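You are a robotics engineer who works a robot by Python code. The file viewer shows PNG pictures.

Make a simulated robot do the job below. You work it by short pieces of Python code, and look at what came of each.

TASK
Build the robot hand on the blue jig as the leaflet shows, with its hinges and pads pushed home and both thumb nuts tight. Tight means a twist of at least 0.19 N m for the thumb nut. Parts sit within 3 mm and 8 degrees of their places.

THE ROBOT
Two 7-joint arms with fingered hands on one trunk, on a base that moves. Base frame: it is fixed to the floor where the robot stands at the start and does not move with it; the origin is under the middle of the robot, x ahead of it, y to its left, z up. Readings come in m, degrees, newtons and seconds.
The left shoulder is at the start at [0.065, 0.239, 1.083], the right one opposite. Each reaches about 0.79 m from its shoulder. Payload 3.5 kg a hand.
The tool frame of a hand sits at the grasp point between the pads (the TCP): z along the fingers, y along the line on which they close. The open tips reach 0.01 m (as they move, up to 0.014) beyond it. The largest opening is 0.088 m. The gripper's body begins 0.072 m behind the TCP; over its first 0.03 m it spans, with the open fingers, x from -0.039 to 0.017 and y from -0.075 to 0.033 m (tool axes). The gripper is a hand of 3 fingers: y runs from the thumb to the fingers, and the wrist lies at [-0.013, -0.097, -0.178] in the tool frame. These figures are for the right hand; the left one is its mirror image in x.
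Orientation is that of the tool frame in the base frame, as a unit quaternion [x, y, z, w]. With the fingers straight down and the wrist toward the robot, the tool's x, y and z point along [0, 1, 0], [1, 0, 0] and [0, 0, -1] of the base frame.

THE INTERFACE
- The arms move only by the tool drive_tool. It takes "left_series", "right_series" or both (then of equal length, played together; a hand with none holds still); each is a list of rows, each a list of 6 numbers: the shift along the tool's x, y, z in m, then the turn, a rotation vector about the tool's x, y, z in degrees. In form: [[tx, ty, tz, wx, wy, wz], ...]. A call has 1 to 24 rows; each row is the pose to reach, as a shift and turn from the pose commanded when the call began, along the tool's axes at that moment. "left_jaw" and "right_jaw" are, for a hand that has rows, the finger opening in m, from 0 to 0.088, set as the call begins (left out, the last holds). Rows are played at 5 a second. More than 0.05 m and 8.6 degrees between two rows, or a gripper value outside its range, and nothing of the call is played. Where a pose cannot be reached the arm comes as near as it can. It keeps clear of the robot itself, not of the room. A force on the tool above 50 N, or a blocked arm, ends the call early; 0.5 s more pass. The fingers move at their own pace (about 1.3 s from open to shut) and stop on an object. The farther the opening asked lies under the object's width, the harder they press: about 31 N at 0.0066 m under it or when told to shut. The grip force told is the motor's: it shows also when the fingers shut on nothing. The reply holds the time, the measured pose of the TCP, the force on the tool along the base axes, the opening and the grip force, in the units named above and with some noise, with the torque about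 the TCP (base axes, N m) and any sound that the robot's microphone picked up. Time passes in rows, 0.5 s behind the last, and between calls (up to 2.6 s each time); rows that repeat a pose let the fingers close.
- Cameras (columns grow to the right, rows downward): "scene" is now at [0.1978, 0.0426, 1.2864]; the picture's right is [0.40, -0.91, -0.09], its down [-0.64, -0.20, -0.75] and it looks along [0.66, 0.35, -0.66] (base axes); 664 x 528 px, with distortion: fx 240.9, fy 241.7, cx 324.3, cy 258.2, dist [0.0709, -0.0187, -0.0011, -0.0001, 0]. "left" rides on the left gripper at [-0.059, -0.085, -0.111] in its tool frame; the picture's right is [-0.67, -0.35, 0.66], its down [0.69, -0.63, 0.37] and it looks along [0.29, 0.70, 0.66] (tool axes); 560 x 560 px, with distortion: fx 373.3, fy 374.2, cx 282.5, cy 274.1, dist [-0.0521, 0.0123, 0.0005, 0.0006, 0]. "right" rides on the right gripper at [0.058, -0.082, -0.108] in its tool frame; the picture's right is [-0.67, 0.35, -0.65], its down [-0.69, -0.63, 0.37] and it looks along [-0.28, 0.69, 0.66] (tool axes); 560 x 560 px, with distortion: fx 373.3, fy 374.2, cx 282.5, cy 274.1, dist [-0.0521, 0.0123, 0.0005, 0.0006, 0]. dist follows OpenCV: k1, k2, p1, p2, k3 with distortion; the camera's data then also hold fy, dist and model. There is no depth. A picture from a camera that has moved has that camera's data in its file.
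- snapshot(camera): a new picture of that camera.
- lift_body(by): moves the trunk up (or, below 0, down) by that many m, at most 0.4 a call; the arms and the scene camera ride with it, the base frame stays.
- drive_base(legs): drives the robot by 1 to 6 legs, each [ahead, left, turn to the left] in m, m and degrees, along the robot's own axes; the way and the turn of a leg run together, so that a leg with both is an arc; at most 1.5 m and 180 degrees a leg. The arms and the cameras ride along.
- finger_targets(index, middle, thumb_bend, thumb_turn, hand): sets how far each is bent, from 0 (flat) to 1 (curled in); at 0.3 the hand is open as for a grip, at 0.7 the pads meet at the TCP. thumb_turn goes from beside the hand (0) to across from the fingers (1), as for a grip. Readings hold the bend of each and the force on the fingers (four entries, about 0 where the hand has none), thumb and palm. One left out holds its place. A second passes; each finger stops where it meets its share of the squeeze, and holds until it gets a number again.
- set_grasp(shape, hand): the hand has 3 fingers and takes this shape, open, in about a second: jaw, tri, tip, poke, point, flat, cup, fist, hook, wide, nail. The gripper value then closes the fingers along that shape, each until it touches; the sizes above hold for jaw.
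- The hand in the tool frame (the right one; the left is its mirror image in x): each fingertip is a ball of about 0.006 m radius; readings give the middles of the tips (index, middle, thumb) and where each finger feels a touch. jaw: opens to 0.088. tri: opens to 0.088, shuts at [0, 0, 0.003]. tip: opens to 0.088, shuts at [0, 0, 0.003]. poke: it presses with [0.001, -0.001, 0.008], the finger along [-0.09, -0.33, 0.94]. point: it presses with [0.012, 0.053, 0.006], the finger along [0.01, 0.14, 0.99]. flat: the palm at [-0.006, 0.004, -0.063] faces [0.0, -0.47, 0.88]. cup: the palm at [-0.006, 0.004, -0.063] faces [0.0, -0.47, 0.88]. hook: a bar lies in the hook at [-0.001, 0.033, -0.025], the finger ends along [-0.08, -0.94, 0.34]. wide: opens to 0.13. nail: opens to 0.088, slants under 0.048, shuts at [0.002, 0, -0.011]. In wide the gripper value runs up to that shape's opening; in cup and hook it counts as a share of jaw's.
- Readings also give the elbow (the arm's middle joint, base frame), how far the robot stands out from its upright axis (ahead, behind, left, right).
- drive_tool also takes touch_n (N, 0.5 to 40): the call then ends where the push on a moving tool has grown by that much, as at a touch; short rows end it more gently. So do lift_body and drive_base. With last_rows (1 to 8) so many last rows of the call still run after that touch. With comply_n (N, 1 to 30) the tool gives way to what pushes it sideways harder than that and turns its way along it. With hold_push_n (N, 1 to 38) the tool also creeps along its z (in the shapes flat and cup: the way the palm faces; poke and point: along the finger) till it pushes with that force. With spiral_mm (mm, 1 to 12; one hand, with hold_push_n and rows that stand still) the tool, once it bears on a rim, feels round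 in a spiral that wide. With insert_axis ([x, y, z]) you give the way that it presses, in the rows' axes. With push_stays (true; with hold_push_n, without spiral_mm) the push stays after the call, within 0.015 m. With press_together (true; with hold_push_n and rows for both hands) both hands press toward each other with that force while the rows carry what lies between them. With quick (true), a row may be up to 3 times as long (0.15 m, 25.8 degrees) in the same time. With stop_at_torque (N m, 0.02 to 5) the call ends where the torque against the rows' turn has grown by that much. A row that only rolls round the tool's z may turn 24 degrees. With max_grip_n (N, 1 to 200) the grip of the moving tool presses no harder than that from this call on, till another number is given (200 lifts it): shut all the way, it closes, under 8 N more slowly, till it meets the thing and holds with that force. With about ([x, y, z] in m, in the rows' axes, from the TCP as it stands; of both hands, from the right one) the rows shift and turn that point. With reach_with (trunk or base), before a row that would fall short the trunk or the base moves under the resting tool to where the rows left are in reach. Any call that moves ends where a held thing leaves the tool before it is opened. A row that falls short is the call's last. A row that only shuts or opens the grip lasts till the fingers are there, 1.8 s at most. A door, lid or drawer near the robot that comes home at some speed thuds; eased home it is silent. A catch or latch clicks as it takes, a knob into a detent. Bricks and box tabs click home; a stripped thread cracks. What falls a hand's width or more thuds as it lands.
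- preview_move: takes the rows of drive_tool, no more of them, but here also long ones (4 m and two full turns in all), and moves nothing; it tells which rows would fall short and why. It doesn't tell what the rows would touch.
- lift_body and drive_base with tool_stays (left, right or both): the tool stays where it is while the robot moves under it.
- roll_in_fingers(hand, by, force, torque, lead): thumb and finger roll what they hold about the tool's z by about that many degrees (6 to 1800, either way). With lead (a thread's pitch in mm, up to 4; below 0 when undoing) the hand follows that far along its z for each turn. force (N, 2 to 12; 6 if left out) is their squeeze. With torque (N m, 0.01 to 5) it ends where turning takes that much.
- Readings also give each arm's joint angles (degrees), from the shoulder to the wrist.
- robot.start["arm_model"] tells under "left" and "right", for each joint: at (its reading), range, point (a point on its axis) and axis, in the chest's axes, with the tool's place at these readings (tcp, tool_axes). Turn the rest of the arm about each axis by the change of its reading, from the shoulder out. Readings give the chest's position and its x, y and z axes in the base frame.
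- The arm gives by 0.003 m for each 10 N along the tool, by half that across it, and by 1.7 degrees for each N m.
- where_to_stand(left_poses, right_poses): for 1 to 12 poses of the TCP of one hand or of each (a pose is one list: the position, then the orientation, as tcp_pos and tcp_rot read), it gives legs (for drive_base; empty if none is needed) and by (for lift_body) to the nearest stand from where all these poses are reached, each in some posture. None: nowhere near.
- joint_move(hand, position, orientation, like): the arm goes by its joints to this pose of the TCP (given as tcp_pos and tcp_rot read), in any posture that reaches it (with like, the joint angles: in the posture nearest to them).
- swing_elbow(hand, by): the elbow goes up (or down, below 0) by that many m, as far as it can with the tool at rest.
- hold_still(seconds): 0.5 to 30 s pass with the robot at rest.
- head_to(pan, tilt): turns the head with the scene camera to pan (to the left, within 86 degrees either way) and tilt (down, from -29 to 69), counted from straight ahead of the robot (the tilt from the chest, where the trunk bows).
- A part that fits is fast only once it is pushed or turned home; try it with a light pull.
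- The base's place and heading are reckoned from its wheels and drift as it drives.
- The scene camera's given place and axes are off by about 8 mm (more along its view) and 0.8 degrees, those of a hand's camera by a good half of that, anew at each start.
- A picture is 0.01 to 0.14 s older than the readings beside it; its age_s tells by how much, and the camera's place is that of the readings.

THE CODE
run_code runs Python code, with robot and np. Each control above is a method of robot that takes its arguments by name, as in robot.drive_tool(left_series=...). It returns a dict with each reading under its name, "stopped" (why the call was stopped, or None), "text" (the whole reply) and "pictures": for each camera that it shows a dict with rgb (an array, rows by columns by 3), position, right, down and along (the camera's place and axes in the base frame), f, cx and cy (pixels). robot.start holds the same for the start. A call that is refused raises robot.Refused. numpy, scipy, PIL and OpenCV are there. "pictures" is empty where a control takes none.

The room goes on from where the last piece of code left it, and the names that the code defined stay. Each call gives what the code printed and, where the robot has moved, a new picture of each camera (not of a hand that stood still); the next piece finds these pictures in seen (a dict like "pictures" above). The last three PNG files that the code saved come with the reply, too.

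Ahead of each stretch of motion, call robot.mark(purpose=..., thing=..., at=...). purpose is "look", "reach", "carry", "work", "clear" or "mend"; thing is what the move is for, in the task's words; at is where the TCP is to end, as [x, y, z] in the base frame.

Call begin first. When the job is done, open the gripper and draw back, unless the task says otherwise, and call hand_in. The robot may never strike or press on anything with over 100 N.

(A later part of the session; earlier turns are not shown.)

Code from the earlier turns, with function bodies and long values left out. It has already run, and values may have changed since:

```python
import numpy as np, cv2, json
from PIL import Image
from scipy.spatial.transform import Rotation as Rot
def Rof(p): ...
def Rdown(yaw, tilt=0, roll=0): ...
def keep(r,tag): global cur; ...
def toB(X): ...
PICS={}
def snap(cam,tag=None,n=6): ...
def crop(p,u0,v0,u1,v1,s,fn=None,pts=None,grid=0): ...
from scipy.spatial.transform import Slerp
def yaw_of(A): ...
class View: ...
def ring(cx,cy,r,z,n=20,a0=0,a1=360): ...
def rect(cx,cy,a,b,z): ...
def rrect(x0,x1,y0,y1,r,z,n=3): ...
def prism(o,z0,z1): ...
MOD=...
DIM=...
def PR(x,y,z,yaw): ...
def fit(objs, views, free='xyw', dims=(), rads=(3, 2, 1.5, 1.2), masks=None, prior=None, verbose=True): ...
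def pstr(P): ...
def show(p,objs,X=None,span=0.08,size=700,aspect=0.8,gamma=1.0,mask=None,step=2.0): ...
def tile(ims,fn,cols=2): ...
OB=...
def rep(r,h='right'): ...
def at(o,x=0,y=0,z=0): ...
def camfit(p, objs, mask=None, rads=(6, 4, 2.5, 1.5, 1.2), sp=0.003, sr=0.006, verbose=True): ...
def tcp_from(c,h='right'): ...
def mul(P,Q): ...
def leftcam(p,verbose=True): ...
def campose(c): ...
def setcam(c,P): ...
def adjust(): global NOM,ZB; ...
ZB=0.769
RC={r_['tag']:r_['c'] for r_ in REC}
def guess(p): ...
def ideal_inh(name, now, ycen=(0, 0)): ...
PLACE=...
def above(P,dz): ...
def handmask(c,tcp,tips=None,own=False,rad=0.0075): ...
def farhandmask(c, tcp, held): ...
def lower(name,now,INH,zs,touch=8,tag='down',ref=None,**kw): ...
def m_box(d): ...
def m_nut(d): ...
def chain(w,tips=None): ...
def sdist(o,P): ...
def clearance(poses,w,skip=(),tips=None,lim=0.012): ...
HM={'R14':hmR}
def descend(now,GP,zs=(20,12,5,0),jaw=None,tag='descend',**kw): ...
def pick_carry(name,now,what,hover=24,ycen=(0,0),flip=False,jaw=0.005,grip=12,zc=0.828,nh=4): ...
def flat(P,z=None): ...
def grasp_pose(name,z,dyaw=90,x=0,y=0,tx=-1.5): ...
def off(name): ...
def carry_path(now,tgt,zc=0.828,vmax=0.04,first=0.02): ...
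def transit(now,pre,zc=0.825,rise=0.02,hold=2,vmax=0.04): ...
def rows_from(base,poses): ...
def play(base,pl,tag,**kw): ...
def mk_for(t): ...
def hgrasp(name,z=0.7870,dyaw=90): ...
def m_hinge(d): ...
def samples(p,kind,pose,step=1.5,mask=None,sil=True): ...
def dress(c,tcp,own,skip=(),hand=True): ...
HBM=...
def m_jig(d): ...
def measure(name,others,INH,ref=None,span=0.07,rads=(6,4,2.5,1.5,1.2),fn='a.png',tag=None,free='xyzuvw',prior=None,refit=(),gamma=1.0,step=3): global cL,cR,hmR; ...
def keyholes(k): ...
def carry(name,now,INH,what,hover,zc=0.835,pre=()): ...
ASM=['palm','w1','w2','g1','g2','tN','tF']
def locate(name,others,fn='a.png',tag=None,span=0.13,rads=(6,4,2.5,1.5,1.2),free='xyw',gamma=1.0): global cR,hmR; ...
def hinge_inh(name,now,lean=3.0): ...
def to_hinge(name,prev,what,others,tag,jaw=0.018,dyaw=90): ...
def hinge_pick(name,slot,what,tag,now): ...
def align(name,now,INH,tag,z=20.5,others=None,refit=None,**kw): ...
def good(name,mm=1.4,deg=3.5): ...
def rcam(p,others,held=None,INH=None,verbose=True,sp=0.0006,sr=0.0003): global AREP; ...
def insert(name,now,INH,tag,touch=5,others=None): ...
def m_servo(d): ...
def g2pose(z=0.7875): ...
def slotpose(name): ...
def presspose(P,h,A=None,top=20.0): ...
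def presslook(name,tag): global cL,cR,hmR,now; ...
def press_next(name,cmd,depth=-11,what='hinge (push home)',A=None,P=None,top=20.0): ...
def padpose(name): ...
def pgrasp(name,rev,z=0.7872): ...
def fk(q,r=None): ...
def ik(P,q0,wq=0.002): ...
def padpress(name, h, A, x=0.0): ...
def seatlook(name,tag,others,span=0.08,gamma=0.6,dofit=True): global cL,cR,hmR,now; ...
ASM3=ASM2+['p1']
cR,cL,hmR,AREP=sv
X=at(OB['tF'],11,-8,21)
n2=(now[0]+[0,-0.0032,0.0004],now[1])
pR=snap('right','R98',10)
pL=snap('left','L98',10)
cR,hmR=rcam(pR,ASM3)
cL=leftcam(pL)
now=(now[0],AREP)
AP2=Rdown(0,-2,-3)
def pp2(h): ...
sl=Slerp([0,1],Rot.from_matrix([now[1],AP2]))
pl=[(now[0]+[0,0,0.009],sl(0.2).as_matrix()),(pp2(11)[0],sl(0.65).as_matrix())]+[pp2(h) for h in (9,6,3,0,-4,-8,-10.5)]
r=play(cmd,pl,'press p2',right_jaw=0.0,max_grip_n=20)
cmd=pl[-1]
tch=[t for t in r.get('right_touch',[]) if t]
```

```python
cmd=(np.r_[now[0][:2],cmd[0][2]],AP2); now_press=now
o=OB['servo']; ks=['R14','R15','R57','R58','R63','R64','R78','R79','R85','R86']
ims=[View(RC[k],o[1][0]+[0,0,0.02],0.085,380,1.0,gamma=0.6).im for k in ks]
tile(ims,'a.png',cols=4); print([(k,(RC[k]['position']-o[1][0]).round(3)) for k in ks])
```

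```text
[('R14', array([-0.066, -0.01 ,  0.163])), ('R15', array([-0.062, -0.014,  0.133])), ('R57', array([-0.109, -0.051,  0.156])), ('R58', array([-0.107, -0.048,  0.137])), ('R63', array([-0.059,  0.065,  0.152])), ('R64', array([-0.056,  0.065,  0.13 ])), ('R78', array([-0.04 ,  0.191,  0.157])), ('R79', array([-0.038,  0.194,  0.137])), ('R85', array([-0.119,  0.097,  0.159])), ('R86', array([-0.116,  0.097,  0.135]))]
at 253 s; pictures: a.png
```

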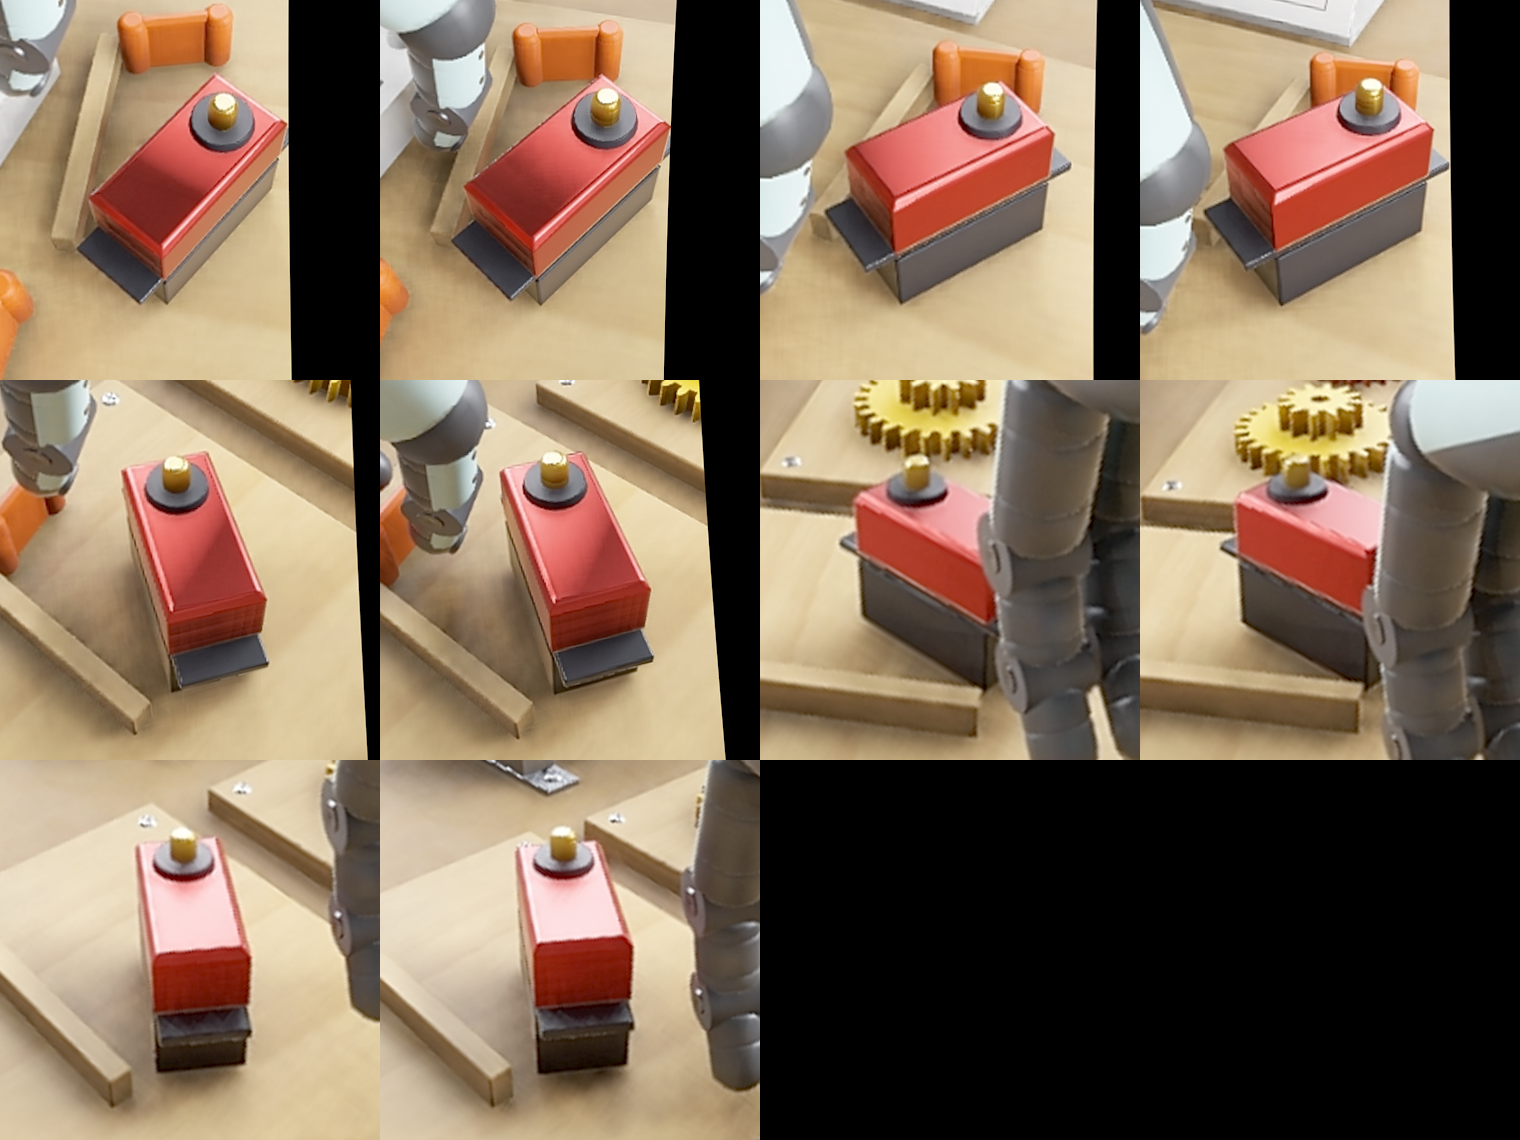

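```python
def m_servo(d):
    low=np.vstack([rect(0,0,d['l0']-2*d['c0'],d['w0']-2*d['c0'],0),rect(0,0,d['l0'],d['w0'],2.0),rect(0,0,d['l0'],d['w0'],d['f0'])])
    up=np.vstack([rect(0,0,d['l'],d['w'],d['f1']),rect(0,0,d['l'],d['w'],d['H']-d['c']),rect(0,0,d['l']-2*d['c'],d['w']-2*d['c'],d['H'])])
    return [low,up,prism(rect(0,0,d['fl'],d['fw'],0),d['f0'],d['f1']),np.vstack([ring(d['sx'],0,d['br'],d['H'],14),ring(d['sx'],0,d['br'],d['H']+d['bh'],14)]),np.vstack([ring(d['sx'],0,d['sr'],d['H'],12),ring(d['sx'],0,d['sr'],d['sh']-1.2,12),ring(d['sx'],0,d['sr']-0.9,d['sh'],12)])],[ring(d['sx'],0,d['br'],d['H']+d['bh']*0.5,16),np.array([[-d['l']/2,-d['w']/2,d['f1']],[-d['l']/2,d['w']/2,d['f1']]])]
MOD['servo']=m_servo
DIM['servo']=dict(l0=39.5,w0=19.5,c0=0.2,l=40,w=20,H=35,c=1.2,fl=53.5,fw=19,f0=19.5,f1=21.5,sx=11.5,br=6.5,bh=2,sr=2.9,sh=44)
o=OB['servo']
views=[dict(RC[k]) for k in ks]
for v in views: v.pop('solids',None)
dims=[('servo',k) for k in DIM['servo']]
fit([o],views,'xyw',dims=dims,masks=[HBM]*len(views),rads=(4,3,2,1.5))
for it in range(2):
    for i,k in enumerate(ks):
        c=camfit(setcam(views[i],(views[i]['position'],Rof(views[i]))),[o,OB['s1'],OB['s2']],HBM,rads=(2,1.5),sp=0.0006,sr=0.0003,verbose=False)
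        for kk in('occ',):
            if kk in views[i]: c[kk]=views[i][kk]
        views[i]=c
    fit([o],views,'xyw',dims=dims,masks=[HBM]*len(views),rads=(2,1.5,1.2))
tile([show(v,[o],X=o[1][0]+[0,0,0.02],span=0.075,size=500,aspect=1.0,gamma=0.6,mask=HBM) for v in [views[i] for i in(1,3,5,7,9,2)]],'a.png',cols=3)
```

```text
servo [ 569.6  -334.84  769.01] yaw -31.99 lean(x,y) [0. 0.] sd [0.01 0.01 0.02] [(269, 0.16), (310, 0.21), (255, 0.45), (266, 0.69), (251, 0.23), (270, 0.22), (101, 0.38), (113, 0.21), (157, 0.18), (173, 0.25)]
{'servo.l0': 39.49, 'servo.w0': 19.57, 'servo.c0': 1.67, 'servo.l': 39.61, 'servo.w': 20.06, 'servo.H': 37.98, 'servo.c': 3.63, 'servo.fl': 53.64, 'servo.fw': 18.0, 'servo.f0': 18.97, 'servo.f1': 21.25, 'servo.sx': 10.04, 'servo.br': 7.82, 'servo.bh': 1.89, 'servo.sr': 3.02, 'servo.sh': 44.65}
servo [ 569.63 -334.85  769.01] yaw -31.94 lean(x,y) [0. 0.] sd [0.01 0.01 0.02] [(272, 0.13), (311, 0.11), (257, 0.17), (270, 0.15), (246, 0.21), (270, 0.2), (102, 0.32), (109, 0.24), (161, 0.16), (179, 0.25)]
{'servo.l0': 39.61, 'servo.w0': 19.62, 'servo.c0': 1.67, 'servo.l': 39.75, 'servo.w': 20.0, 'servo.H': 37.84, 'servo.c': 3.43, 'servo.fl': 53.6, 'servo.fw': 18.52, 'servo.f0': 18.81, 'servo.f1': 20.83, 'servo.sx': 9.92, 'servo.br': 7.5, 'servo.bh': 1.01, 'servo.sr': 2.74, 'servo.sh': 44.7}
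servo [ 569.65 -334.83  769.01] yaw -31.95 lean(x,y) [0. 0.] sd [0.01 0.01 0.02] [(276, 0.13), (325, 0.13), (257, 0.13), (270, 0.13), (241, 0.17), (270, 0.19), (104, 0.25), (112, 0.2), (160, 0.14), (182, 0.23)]
{'servo.l0': 39.65, 'servo.w0': 19.69, 'servo.c0': 1.69, 'servo.l': 39.83, 'servo.w': 19.99, 'servo.H': 37.65, 'servo.c': 3.24, 'servo.fl': 53.56, 'servo.fw': 18.56, 'servo.f0': 18.77, 'servo.f1': 20.77, 'servo.sx': 9.95, 'servo.br': 7.97, 'servo.bh': -0.32, 'servo.sr': 2.87, 'servo.sh': 44.49}
at 253 s; pictures: a.png
```

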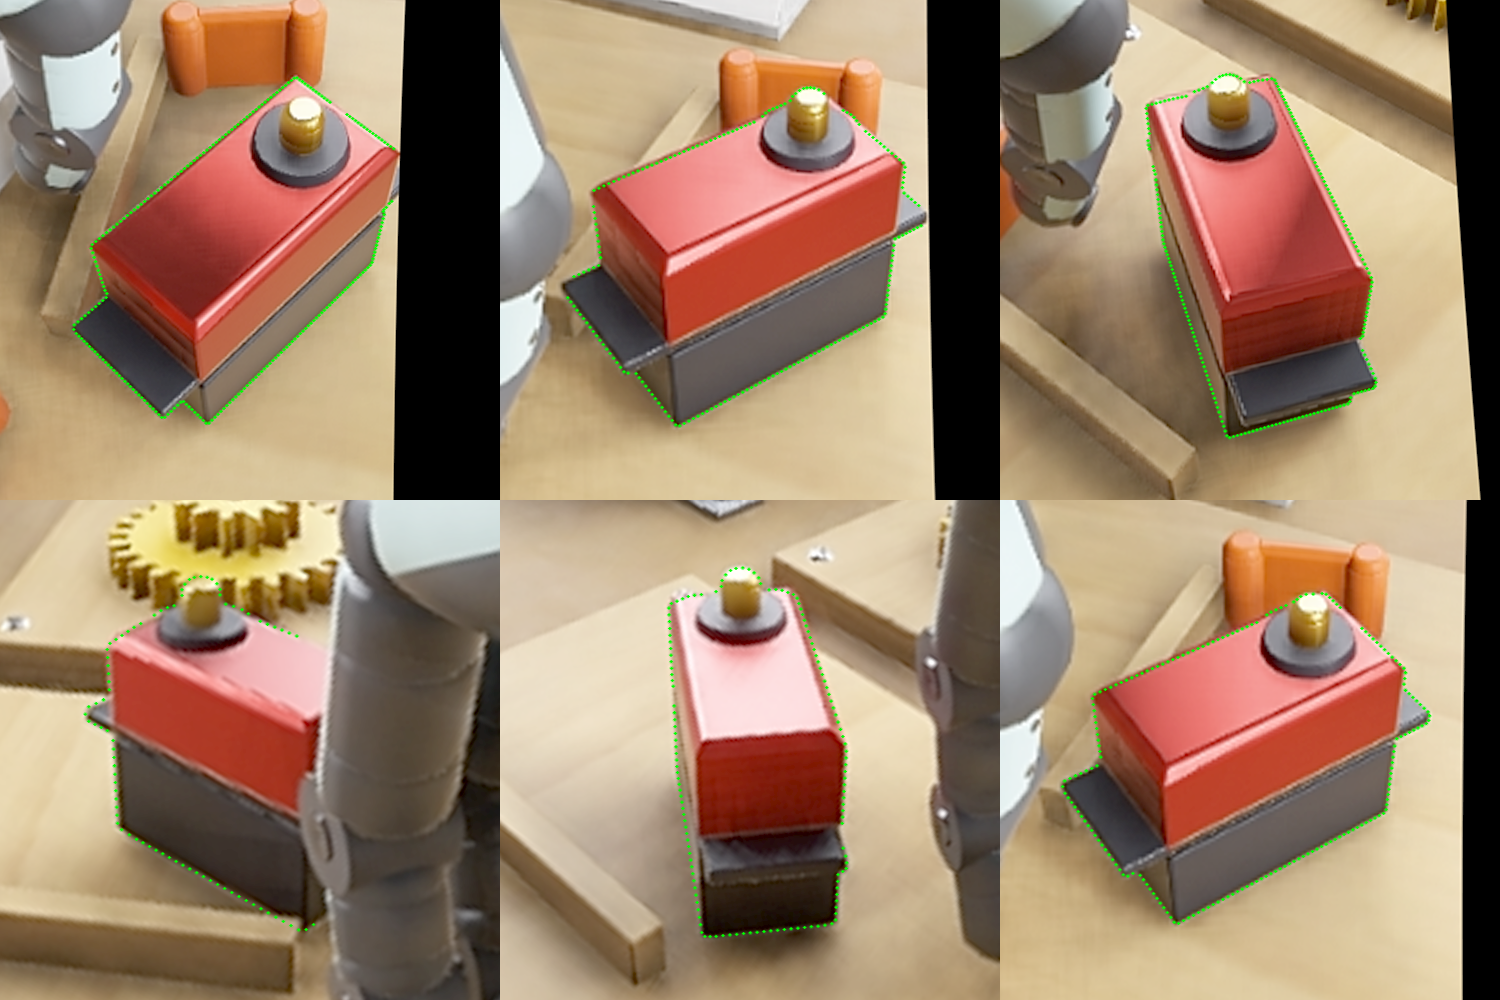

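```python
DIM['servo'].update(H=36.0,c=1.6,br=7.0,bh=2.0)
PLACE['servo']=mul(OB['palm'][1],PR(-0.027,0,0,90)); print(pstr(PLACE['servo']))
g=grasp_pose('servo',0.8005,90); pre=above(g,20); print(pstr(g),yaw_of(g[1]))
robot.mark(purpose='reach',thing='red servo',at=list(toB(g[0])))
up=above(cmd,15)
pl=[up]+carry_path(up,pre,zc=0.84,first=0.014)
print(len(pl),clearance(pl[1:]+[g],0.034))
r=play(cmd,pl,'to servo',right_jaw=0.034)
now=locate('servo',['s1','s2','n2','n1'],tag='100',gamma=0.7)
```

```text
[425.13 125.09 771.48] yaw 0.82 lean(x,y) [0. 0.]
[ 568.38 -334.04  800.5 ] yaw 148.05 lean(x,y) [0. 0.] 58.05276035387418
13 {'servo': 7.0}
t 255.9 stop: None | tcp [ 563.3 -338.6  821.4] yaw 58.36 lean [-0.06  0.15] F [-0.8 -0.2  0.9] M [-0.03 -0.02  0.01] w 0.0336 grip 0.0 
   ff [0.0, 0.0, 0.0, 0.1, 0.1, 0.0] tips [[5.0, 23.3, 3.8], [-8.9, 23.0, 3.0], [0.3, -23.4, 2.2]] q [58.8, 67.7, -65.3, 71.6, 134.8, -55.1, -45.9]
   extra {"right joints allow a turn about the tool's z of": [20.0, -50.0]}
cam vs reported [-0.5  0.8  1.9 -4.1  4.7 -0.6]
servo [ 570.   -334.99  769.01] yaw -32.32 lean(x,y) [0. 0.] sd [0.03 0.03 0.13] [(153, 0.17)]
moved [ 0.3 -0.2  0. ] tcp [ 563.9 -335.4  821.9] yaw 58.26 lean [-0.38 -0.1 ] | part in tool [-5.2  3.9 52.8] dyaw -90.58
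at 256 s; pictures: scene, right, a.png
```

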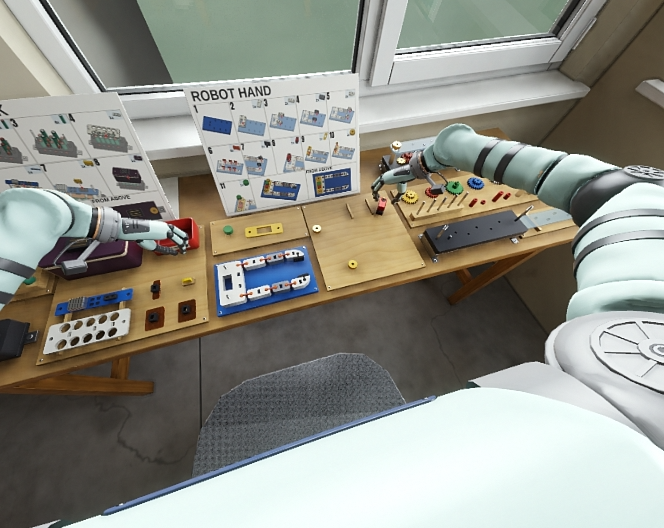

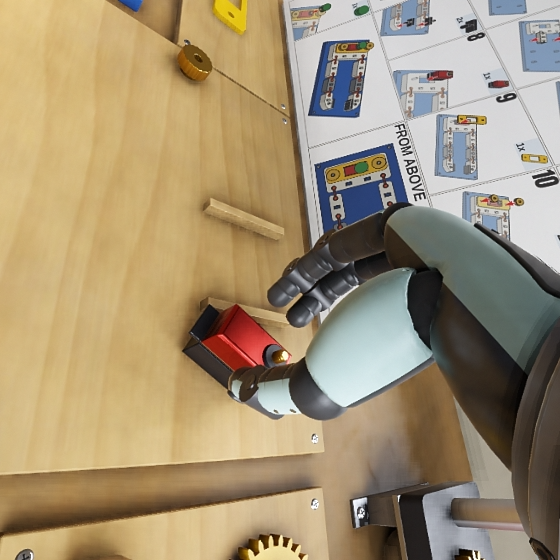

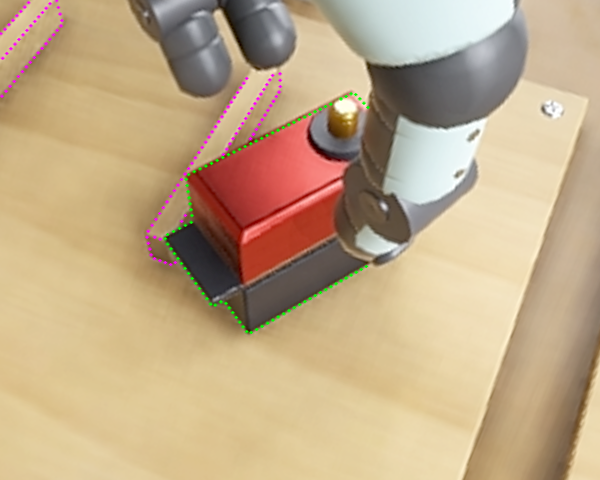

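```python
RC['R100']=cR
g=grasp_pose('servo',0.8005,90); g=(g[0]+g[1][:,1]*0.0008,g[1]); now=(now[0],AREP)
r=descend(now,g,zs=(15,6,0),tag='down servo')
now=locate('servo',['s1','s2','n2'],tag='101',gamma=0.7,span=0.1); RC['R101']=cR
# the leaflet's view from above
p=RC['R100']; im=crop(p,290,10,560,260,4); Image.fromarray(im).save('b.png')
```

```text
t 256.8 stop: None | tcp [ 569.2 -336.3  799.6] yaw 57.77 lean [-0.33  0.39] F [-0.4 -0.1  0.7] M [-0.01 -0.01 -0.02] w 0.0336 grip 0.1 
   ff [0.0, 0.0, 0.1, 0.1, 0.1, 0.1] tips [[5.0, 23.3, 3.8], [-8.9, 23.0, 3.0], [0.3, -23.4, 2.2]] q [57.4, 64.3, -64.8, 67.3, 134.3, -54.5, -48.2]
   extra {"right joints allow a turn about the tool's z of": [20.0, -40.0]}
cam vs reported [ 0.4  0.2  2.7 -6.1  0.7  0.2]
servo [ 570.05 -335.16  769.01] yaw -32.02 lean(x,y) [0. 0.] sd [0.04 0.04 0.15] [(137, 0.22)]
moved [ 0.  -0.2  0. ] tcp [ 568.1 -334.6  799.6] yaw 57.69 lean [-0.29 -0.13] | part in tool [-2.   0.7 30.6] dyaw -89.71
at 257 s; pictures: scene, right, a.png, b.png
```

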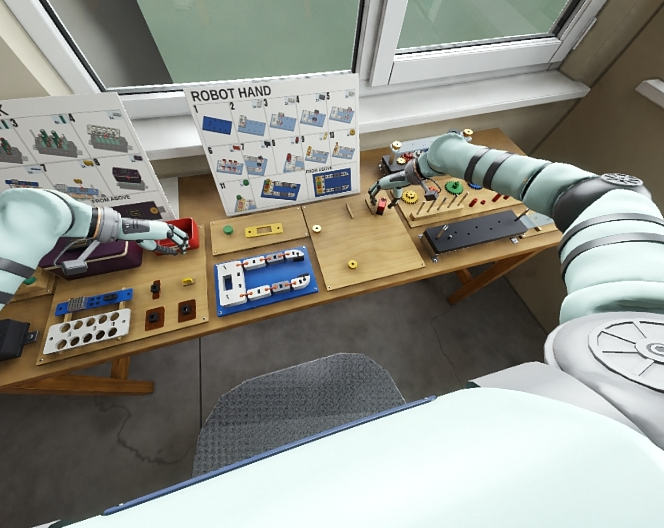

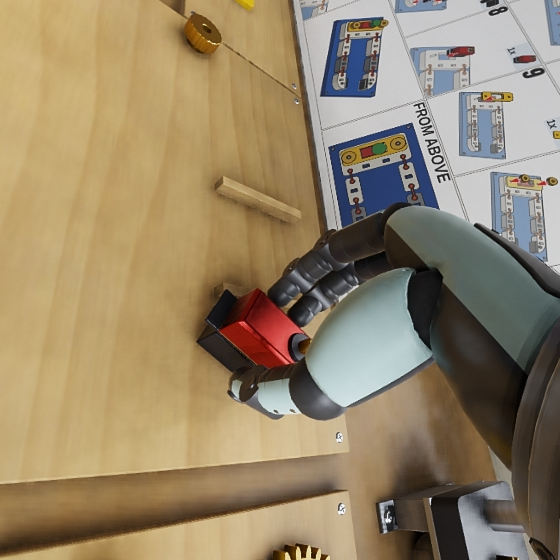

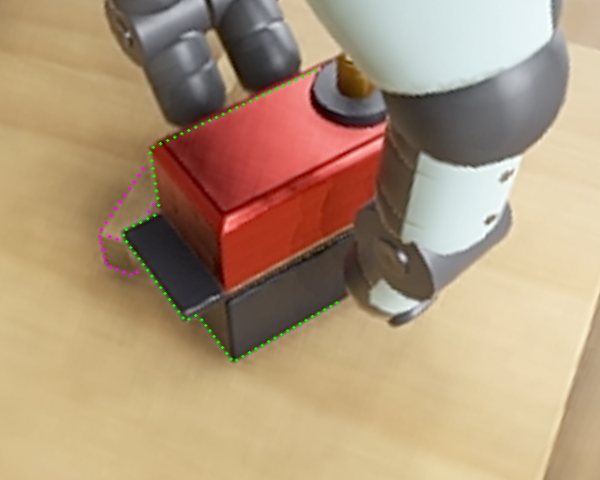

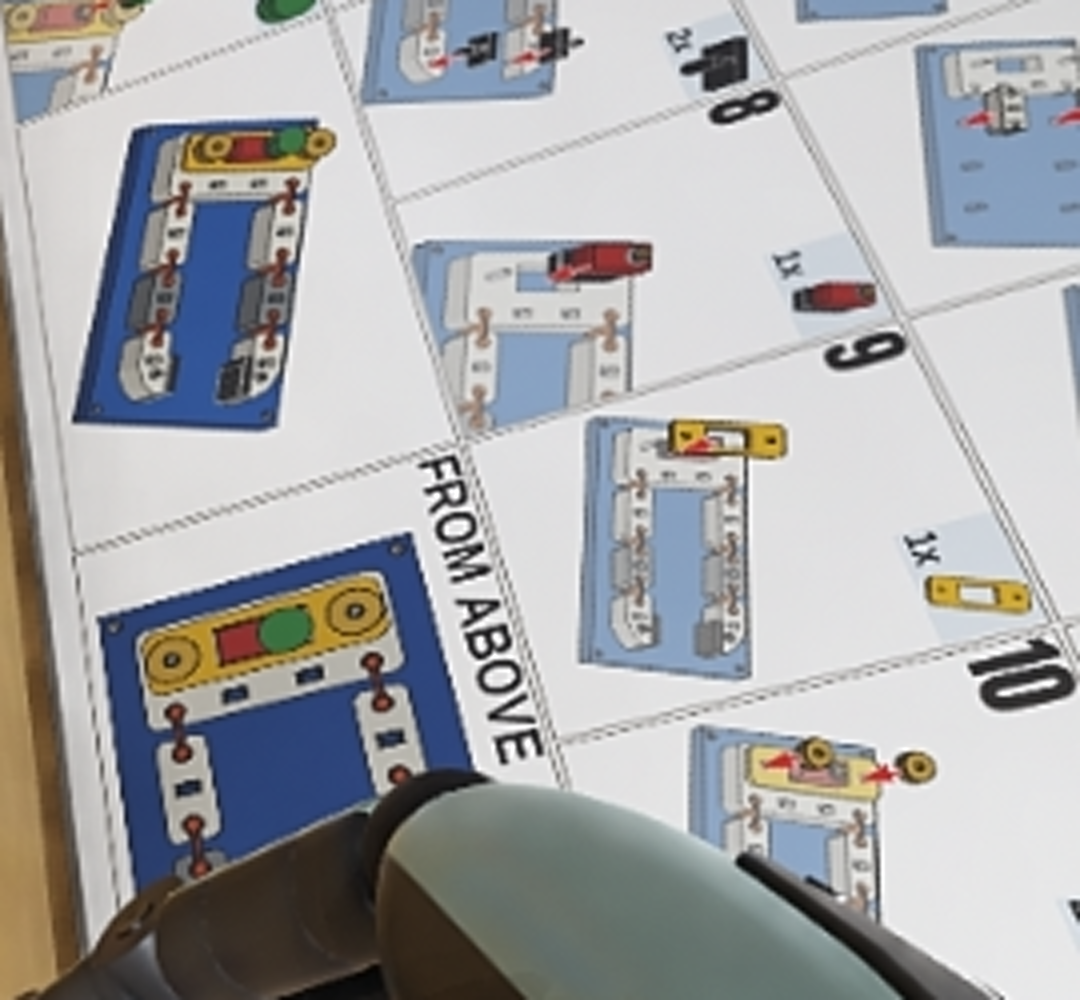

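```python
now=(now[0],AREP)
INH=ideal_inh('servo',now,(0,0)); INH=(INH[0]+[0,-0.0008,0],INH[1]); print(INH)
pl=carry('servo',now,INH,'red servo',25,zc=0.842,pre=[now]*3); print(len(pl))
r=play(now,pl,'carry servo',right_jaw=0.008,max_grip_n=14)
ASM4=ASM3+['p2']
now,INH=measure('servo',ASM4,INH,tag='102',refit=['palm'],gamma=0.7,span=0.1)
```

```text
(array([-0.0021, -0.0008,  0.0306]), array([[-1.,  0.,  0.],
       [ 0.,  1.,  0.],
       [ 0.,  0., -1.]]))
target [0.423  0.1259 0.827 ] 90.81950279910511 [0. 0.]
20
t 262.5 stop: None | tcp [423.2 125.9 823.1] yaw 90.89 lean [ 0.43 -0.28] F [-1.1 -1.6 -0.2] M [-0.01 -0.01 -0.02] w 0.0172 grip 14.0 
   ff [7.2, 4.2, 0.0, 0.1, 11.4, 0.0] tips [[5.3, 12.9, 3.3], [-9.0, 14.5, 2.9], [-0.5, -12.5, 1.5]] q [82.4, 21.7, -84.5, 85.6, 96.7, -46.4, -1.4]
   extra {'right_touch': [[0.0051, 0.0109, 0.0027], [-0.0093, 0.0106, 0.0027], [0.0003, -0.0093, 0.0017]], "right joints allow a turn about the tool's z of": [120.0, -70.0]}
cam vs reported [ 2.9  0.2  1.5 -0.1  3.   1.4]
    palm [0.05 0.14 0.  ] yaw 0.04 lean(x,y) [0. 0.]
servo [427.47 125.64 794.59] yaw 0.55 lean(x,y) [-1.42  2.55] sd [0.04 0.04 0.03 0.15 0.08 0.09] [(176, 0.2), (179, 0.2)]
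OFF its place (W axes): [ 2.33  0.55 23.11] yaw -0.27 lean(x,y) [-1.42  2.55] | tcp [425.1 126.4 823.7]
   in tool [-2.3 -0.6 29.1]
at 262 s; pictures: scene, right, a.png
```

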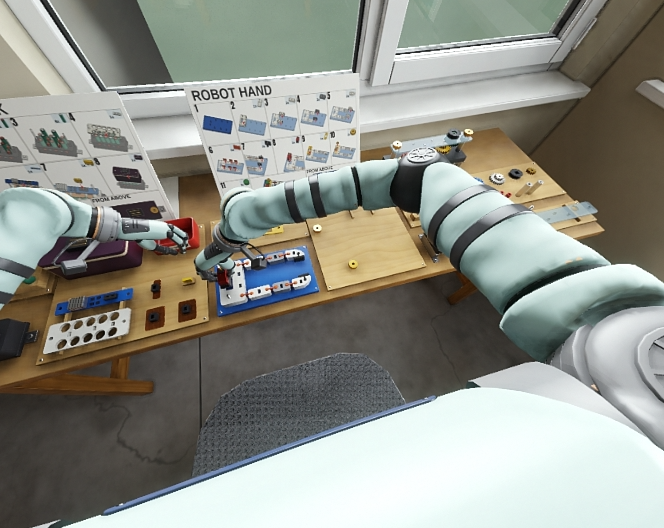

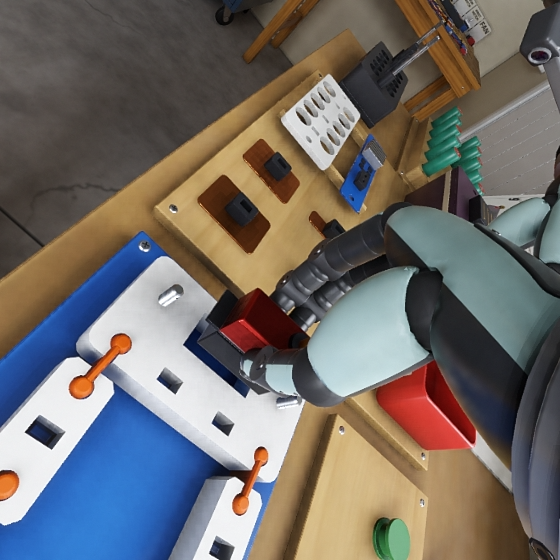

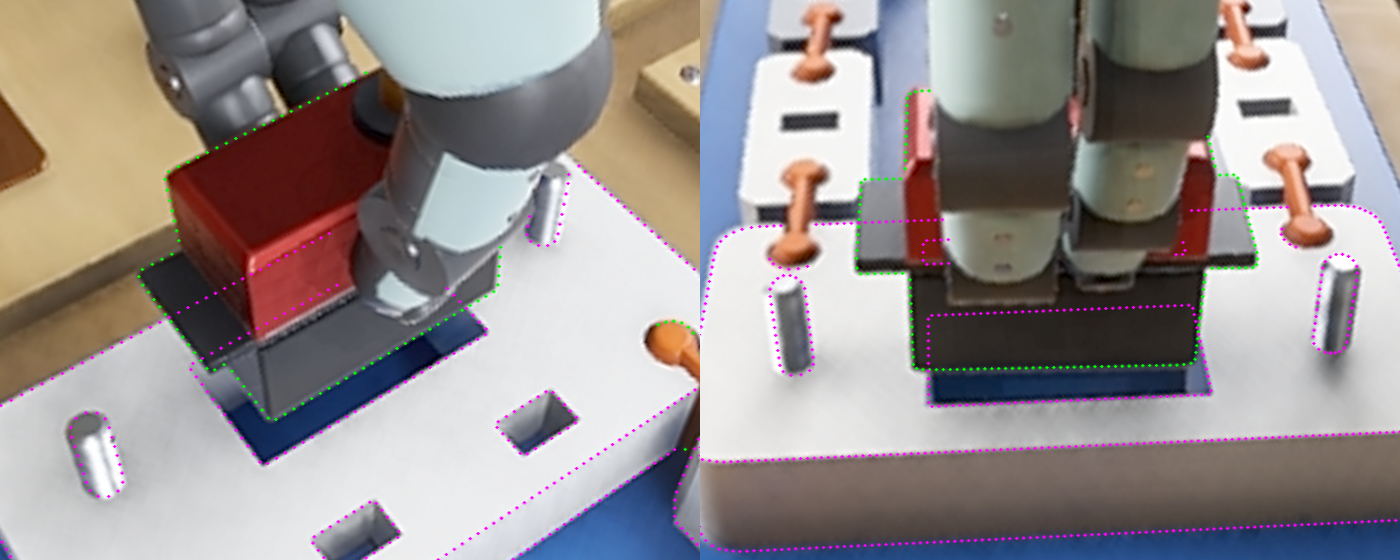

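```python
PLACE['servo']=mul(OB['palm'][1],PR(-0.027,0,0,90))
now,INH=align('servo',now,INH,'103',z=20.2,others=ASM4,refit=[],gamma=0.7,span=0.1)
if good('servo',1.2,1.5):
    r,last=lower('servo',now,INH,[19.3,17.5,15,12,8.5,5,2.2],touch=6)
    now,INH=measure('servo',ASM4,INH,tag='104',rads=(3,2,1.5),span=0.1,gamma=0.7)
```

```text
t 263.2 stop: None | tcp [421.5 122.3 822.3] yaw 91.00 lean [-1.18  1.97] F [-0.3 -0.4 -0.5] M [-0.02 -0.01 -0.02] w 0.0172 grip 14.1 
   ff [7.2, 4.2, 0.1, 0.1, 11.3, 0.0] tips [[5.3, 12.9, 3.3], [-9.0, 14.5, 2.9], [-0.5, -12.5, 1.5]] q [80.2, 22.7, -83.2, 85.7, 98.4, -45.0, -4.9]
   extra {'right_touch': [[0.0052, 0.0109, 0.003], [-0.0096, 0.0104, 0.0028], [0.0, -0.0098, 0.0014]], "right joints allow a turn about the tool's z of": [10.0, -80.0]}
cam vs reported [ 2.1 -1.3  0.2 -1.9  0.1  1.5]
servo [425.11 124.86 792.07] yaw 0.47 lean(x,y) [0.03 0.23] sd [0.04 0.04 0.03 0.15 0.08 0.09] [(176, 0.19), (179, 0.16)]
OFF its place (W axes): [-0.06 -0.23 20.59] yaw -0.42 lean(x,y) [0.03 0.23] | tcp [423.5 124.4 821.3]
   in tool [-2.2 -0.6 29.1]
t 265.1 stop: None | tcp [423.5 124.1 802.1] yaw 91.45 lean [-1.24  2.54] F [-0.4 -1.8 -0.4] M [-0.07 -0.03  0.  ] w 0.0172 grip 14.2 
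   ff [7.0, 3.7, 0.1, 0.1, 12.3, 0.0] tips [[5.3, 12.9, 3.3], [-9.0, 14.5, 2.9], [-0.3, -13.8, 2.1]] q [77.7, 21.1, -83.2, 82.9, 98.1, -44.0, -8.6]
   extra {'right_touch': [[0.0052, 0.0106, 0.0034], [-0.0085, 0.0098, 0.0022], [0.0, -0.01, 0.0026]], "right joints allow a turn about the tool's z of": [10.0, -70.0]}
cam vs reported [ 2.8 -0.9 -0.4 -3.9  0.9  3.3]
servo [425.7  125.71 772.51] yaw 0.71 lean(x,y) [0.07 0.1 ] sd [0.07 0.15 0.04 0.33 0.13 0.16] [(97, 0.42), (88, 0.2)]
OFF its place (W axes): [0.53 0.62 1.03] yaw -0.18 lean(x,y) [0.07 0.1 ] | tcp [424.1 125.4 801.7]
   in tool [-2.2 -0.8 29.1]
at 265 s; pictures: scene, right, a.png
```

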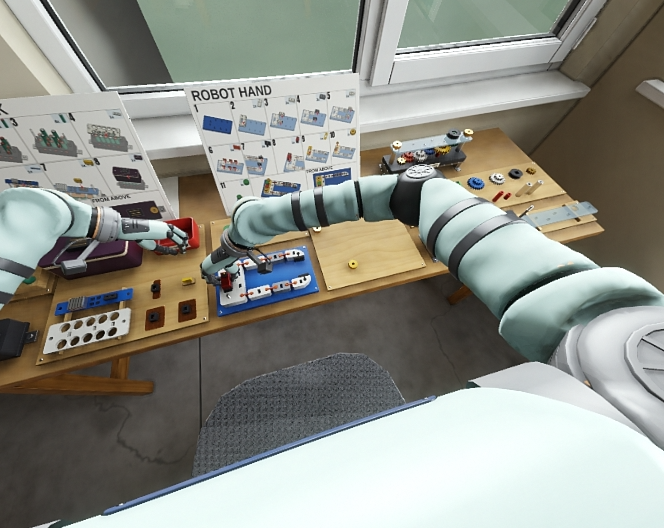

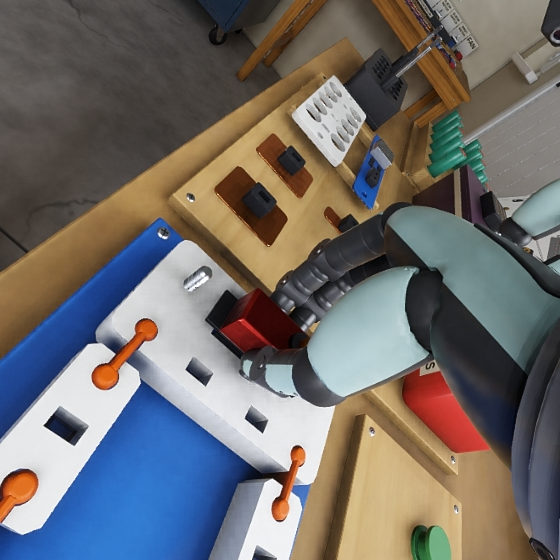

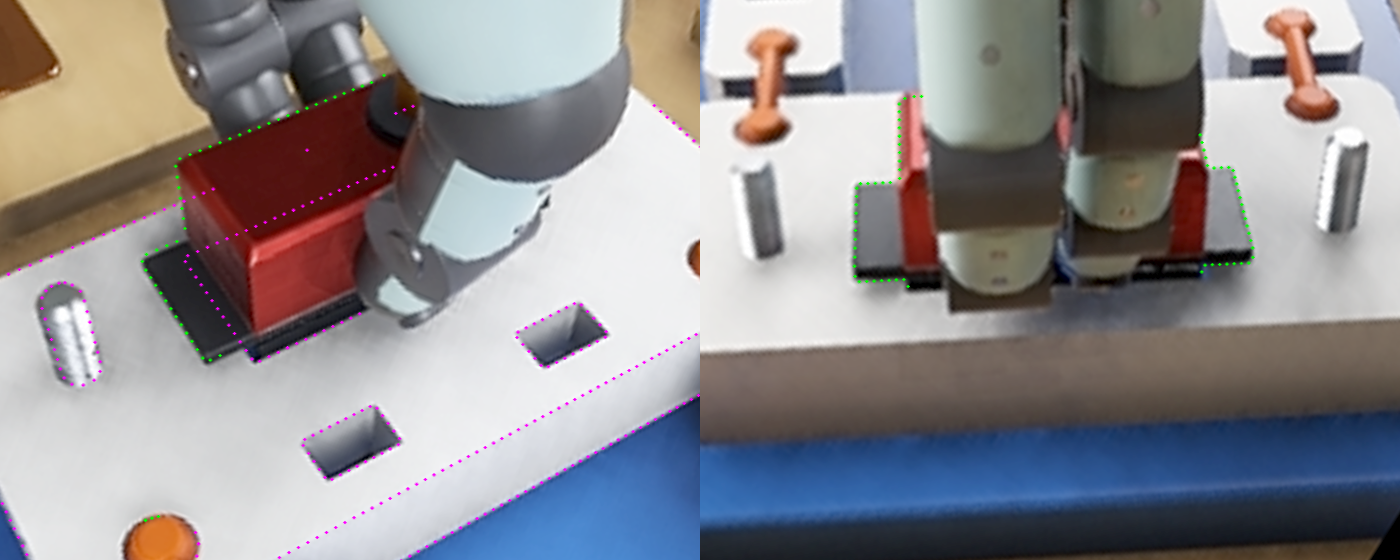

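```python
sv=(cR,cL,hmR,AREP); now_servo=now
sk=OB['servo'][1]
for k in ['R75','R76','R77','R80','R83','R88','R94','R99']:
    c,hm=rcam(PICS[k],ASM,verbose=False); c=dict(c); RC[k]=c; HM[k]=hm
RC['R104']=cR
cR,cL,hmR,AREP=sv
ks=['R18','R19','R46','R48','R77','R88','R94','R99','R83']
X=np.array([0.572,0.019,0.772])
tile([View(RC[k],X,0.13,500,0.8,gamma=0.9).im for k in ks],'a.png',cols=3)
X=np.array([0.59,0.113,0.777])
ks2=['R18','R19','R46','R48','R75','R76','R77','R88','R94','R104']
tile([View(RC[k],X,0.06,300,1.0,gamma=0.7).im for k in ks2],'b.png',cols=5)
print([(k,RC[k]['position'].round(3)) for k in ks2])
```

```text
[('R18', array([ 0.439, -0.213,  0.926])), ('R19', array([ 0.44 , -0.21 ,  0.903])), ('R46', array([ 0.54 , -0.158,  0.921])), ('R48', array([ 0.541, -0.158,  0.905])), ('R75', array([0.374, 0.149, 0.916])), ('R76', array([0.375, 0.092, 0.917])), ('R77', array([0.376, 0.043, 0.917])), ('R88', array([0.363, 0.007, 0.933])), ('R94', array([0.353, 0.003, 0.912])), ('R104', array([0.368, 0.027, 0.918]))]
at 265 s; pictures: a.png, b.png
```

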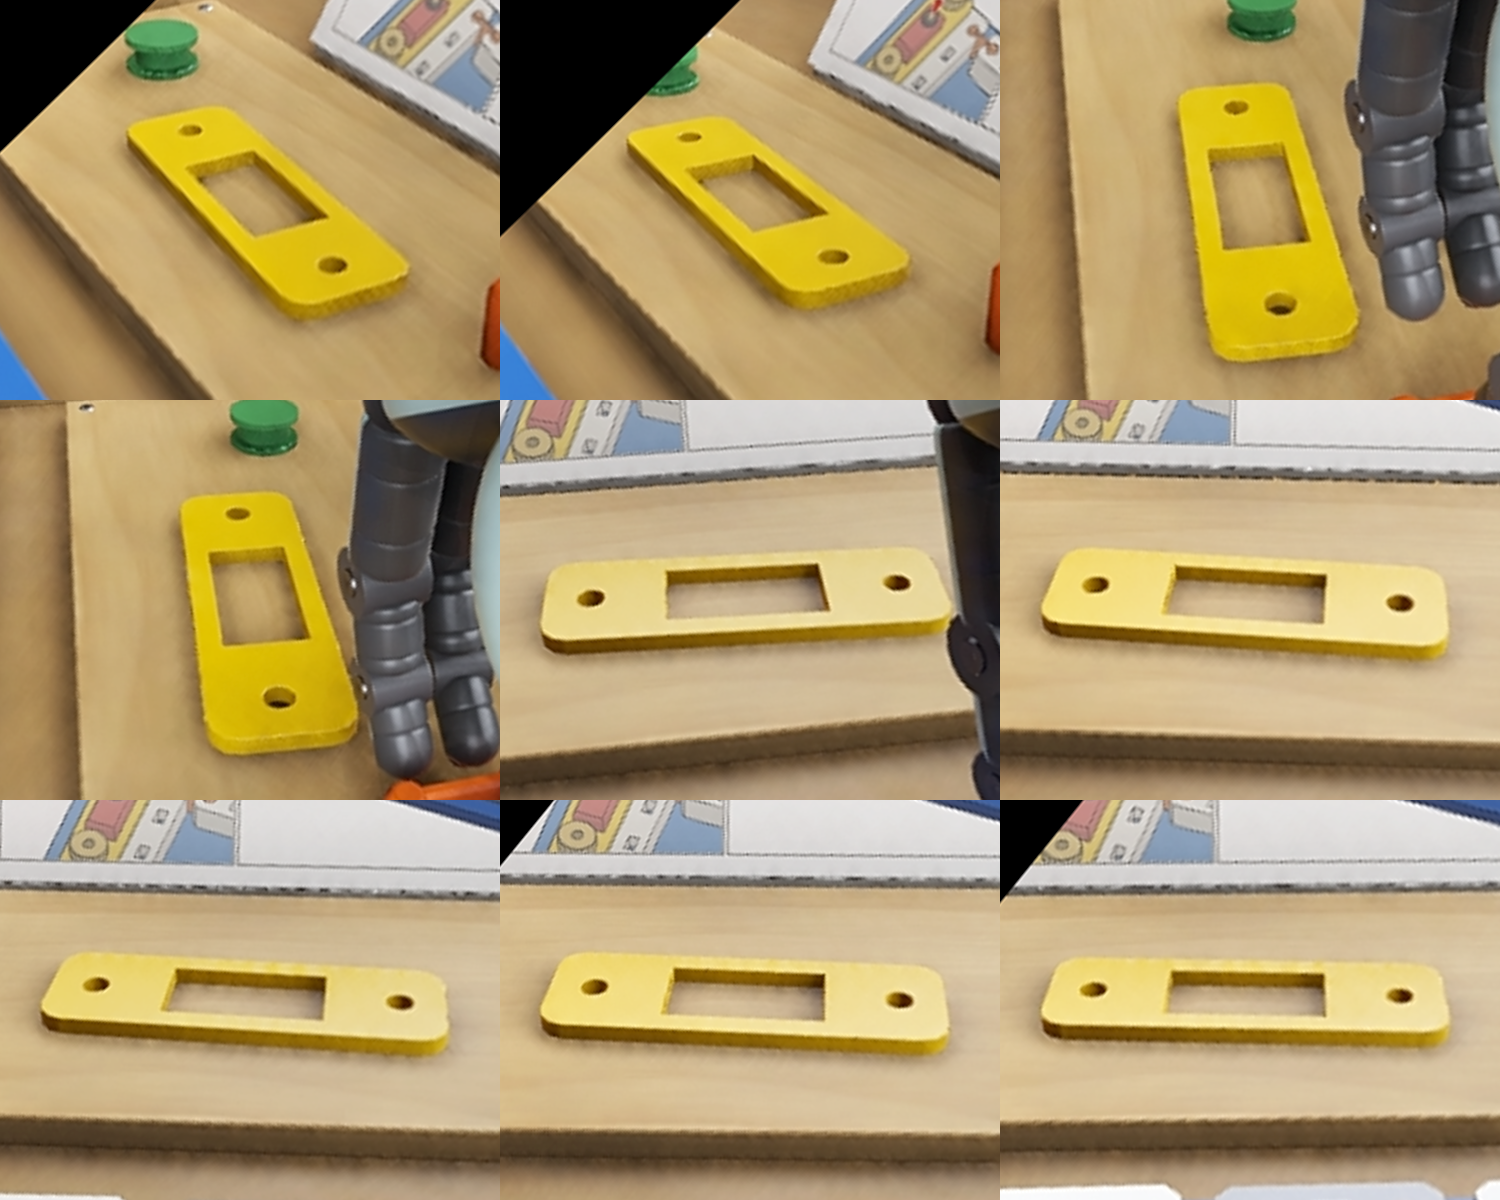

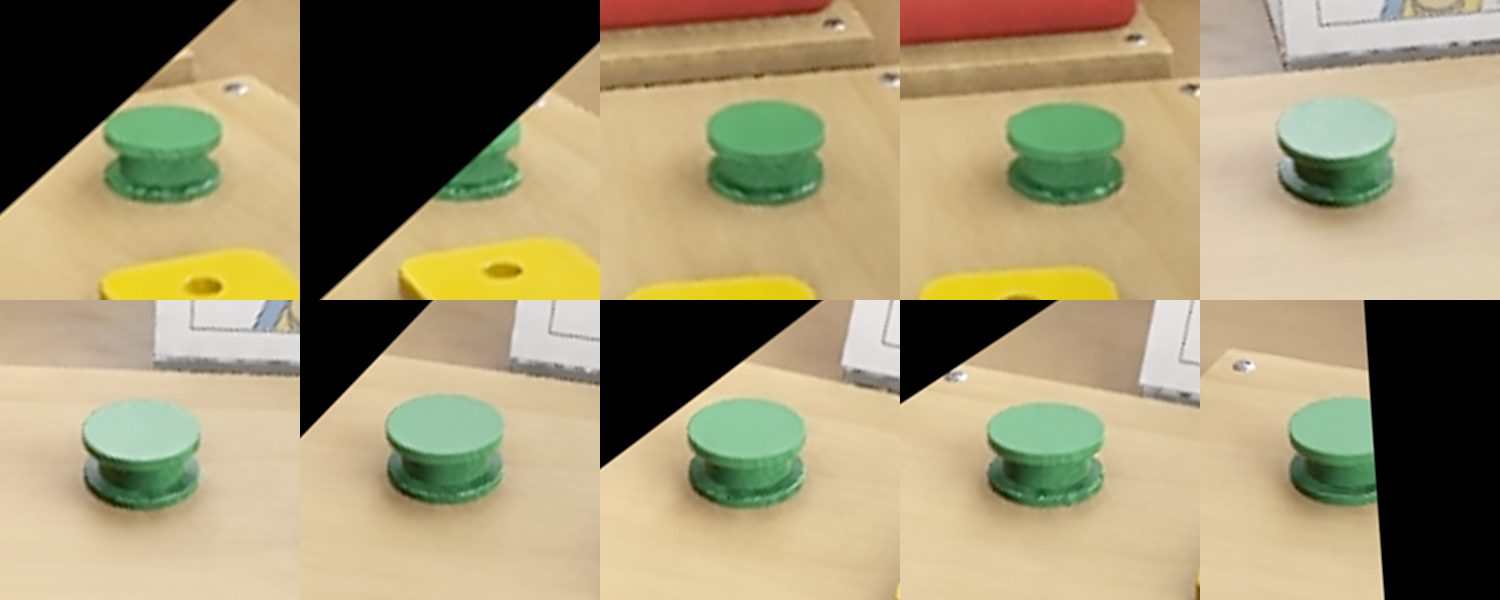

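```python
def m_strap(d):
    o=rrect(-d['l']/2,d['l']/2,-d['w']/2,d['w']/2,d['r'],0)
    top=o.copy(); top[:,2]=d['H']
    return [prism(o,0,d['H'])],[top,rect(0,0,d['wl'],d['ww'],d['H']),ring(d['hx'],0,d['hr'],d['H'],12),ring(-d['hx'],0,d['hr'],d['H'],12)]
def m_cap(d):
    return [np.vstack([ring(0,0,d['r'],d['H']-d['t'],20),ring(0,0,d['r'],d['H'],20)]),np.vstack([ring(0,0,d['r'],0,20),ring(0,0,d['r'],d['t'],20)]),np.vstack([ring(0,0,d['r0'],d['t'],16),ring(0,0,d['r0'],d['H']-d['t'],16)])],[ring(0,0,d['r'],d['H'],20)]
MOD['strap']=m_strap; DIM['strap']=dict(l=105,w=32,r=6,H=5,wl=41,ww=21,hx=40,hr=3.3)
MOD['cap']=m_cap; DIM['cap']=dict(r=11.8,t=2.2,H=13,r0=8.5)
OB['strap']=['strap',PR(0.572,0.019,ZB,88.6)]; OB['cap']=['cap',PR(0.589,0.1105,ZB,0)]
vs=[dict(RC[k]) for k in ks]; vc=[dict(RC[k]) for k in ks2]
for v in vs+vc: v.pop('solids',None)
fit([OB['strap']],vs,'xyw',masks=[HBM]*len(vs),rads=(5,3))
fit([OB['strap']],vs,'xyzw',dims=[('strap',k) for k in DIM['strap']],masks=[HBM]*len(vs),rads=(3,2,1.5,1.2))
fit([OB['cap']],vc,'xy',masks=[HBM]*len(vc),rads=(5,3))
fit([OB['cap']],vc,'xyz',dims=[('cap',k) for k in DIM['cap']],masks=[HBM]*len(vc),rads=(3,2,1.5,1.2))
tile([show(vs[i],[OB['strap']],span=0.13,size=750,aspect=0.7,mask=HBM) for i in(3,6)]+[show(vc[i],[OB['cap']],span=0.06,size=750,aspect=0.7,mask=HBM,gamma=0.7) for i in(2,5)],'a.png')
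```

```text
strap [572.76  19.95 769.01] yaw 87.64 lean(x,y) [0. 0.] sd [0.01 0.01 0.02] [(396, 0.44), (411, 0.38), (399, 0.76), (405, 0.72), (479, 0.61), (510, 0.85), (511, 0.77), (545, 0.76), (458, 0.43)]
strap [573.71  20.38 768.33] yaw 87.54 lean(x,y) [0. 0.] sd [0.01 0.02 0.02 0.02] [(397, 0.47), (409, 0.66), (399, 0.15), (395, 0.18), (475, 1.13), (509, 0.4), (510, 0.14), (540, 0.22), (459, 0.17)]
{'strap.l': 103.25, 'strap.w': 33.57, 'strap.r': 6.61, 'strap.H': 4.83, 'strap.wl': 41.3, 'strap.ww': 21.32, 'strap.hx': 40.0, 'strap.hr': 3.59}
cap [592.52 114.69 769.01] yaw 0.00 lean(x,y) [0. 0.] sd [0.04 0.02] [(61, 0.65), (24, 0.6), (77, 0.78), (77, 0.78), (88, 0.87), (95, 0.74), (100, 0.83), (99, 0.81), (103, 1.02), (63, 0.87)]
cap [593.48 115.35 769.  ] yaw 0.00 lean(x,y) [0. 0.] sd [0.04 0.03 0.04] [(58, 0.12), (25, 0.2), (68, 0.11), (71, 0.17), (81, 0.14), (88, 0.83), (94, 0.25), (93, 1.03), (95, 1.01), (64, 0.38)]
{'cap.r': 11.94, 'cap.t': 2.19, 'cap.H': 11.71, 'cap.r0': 9.35}
at 265 s; pictures: a.png
```

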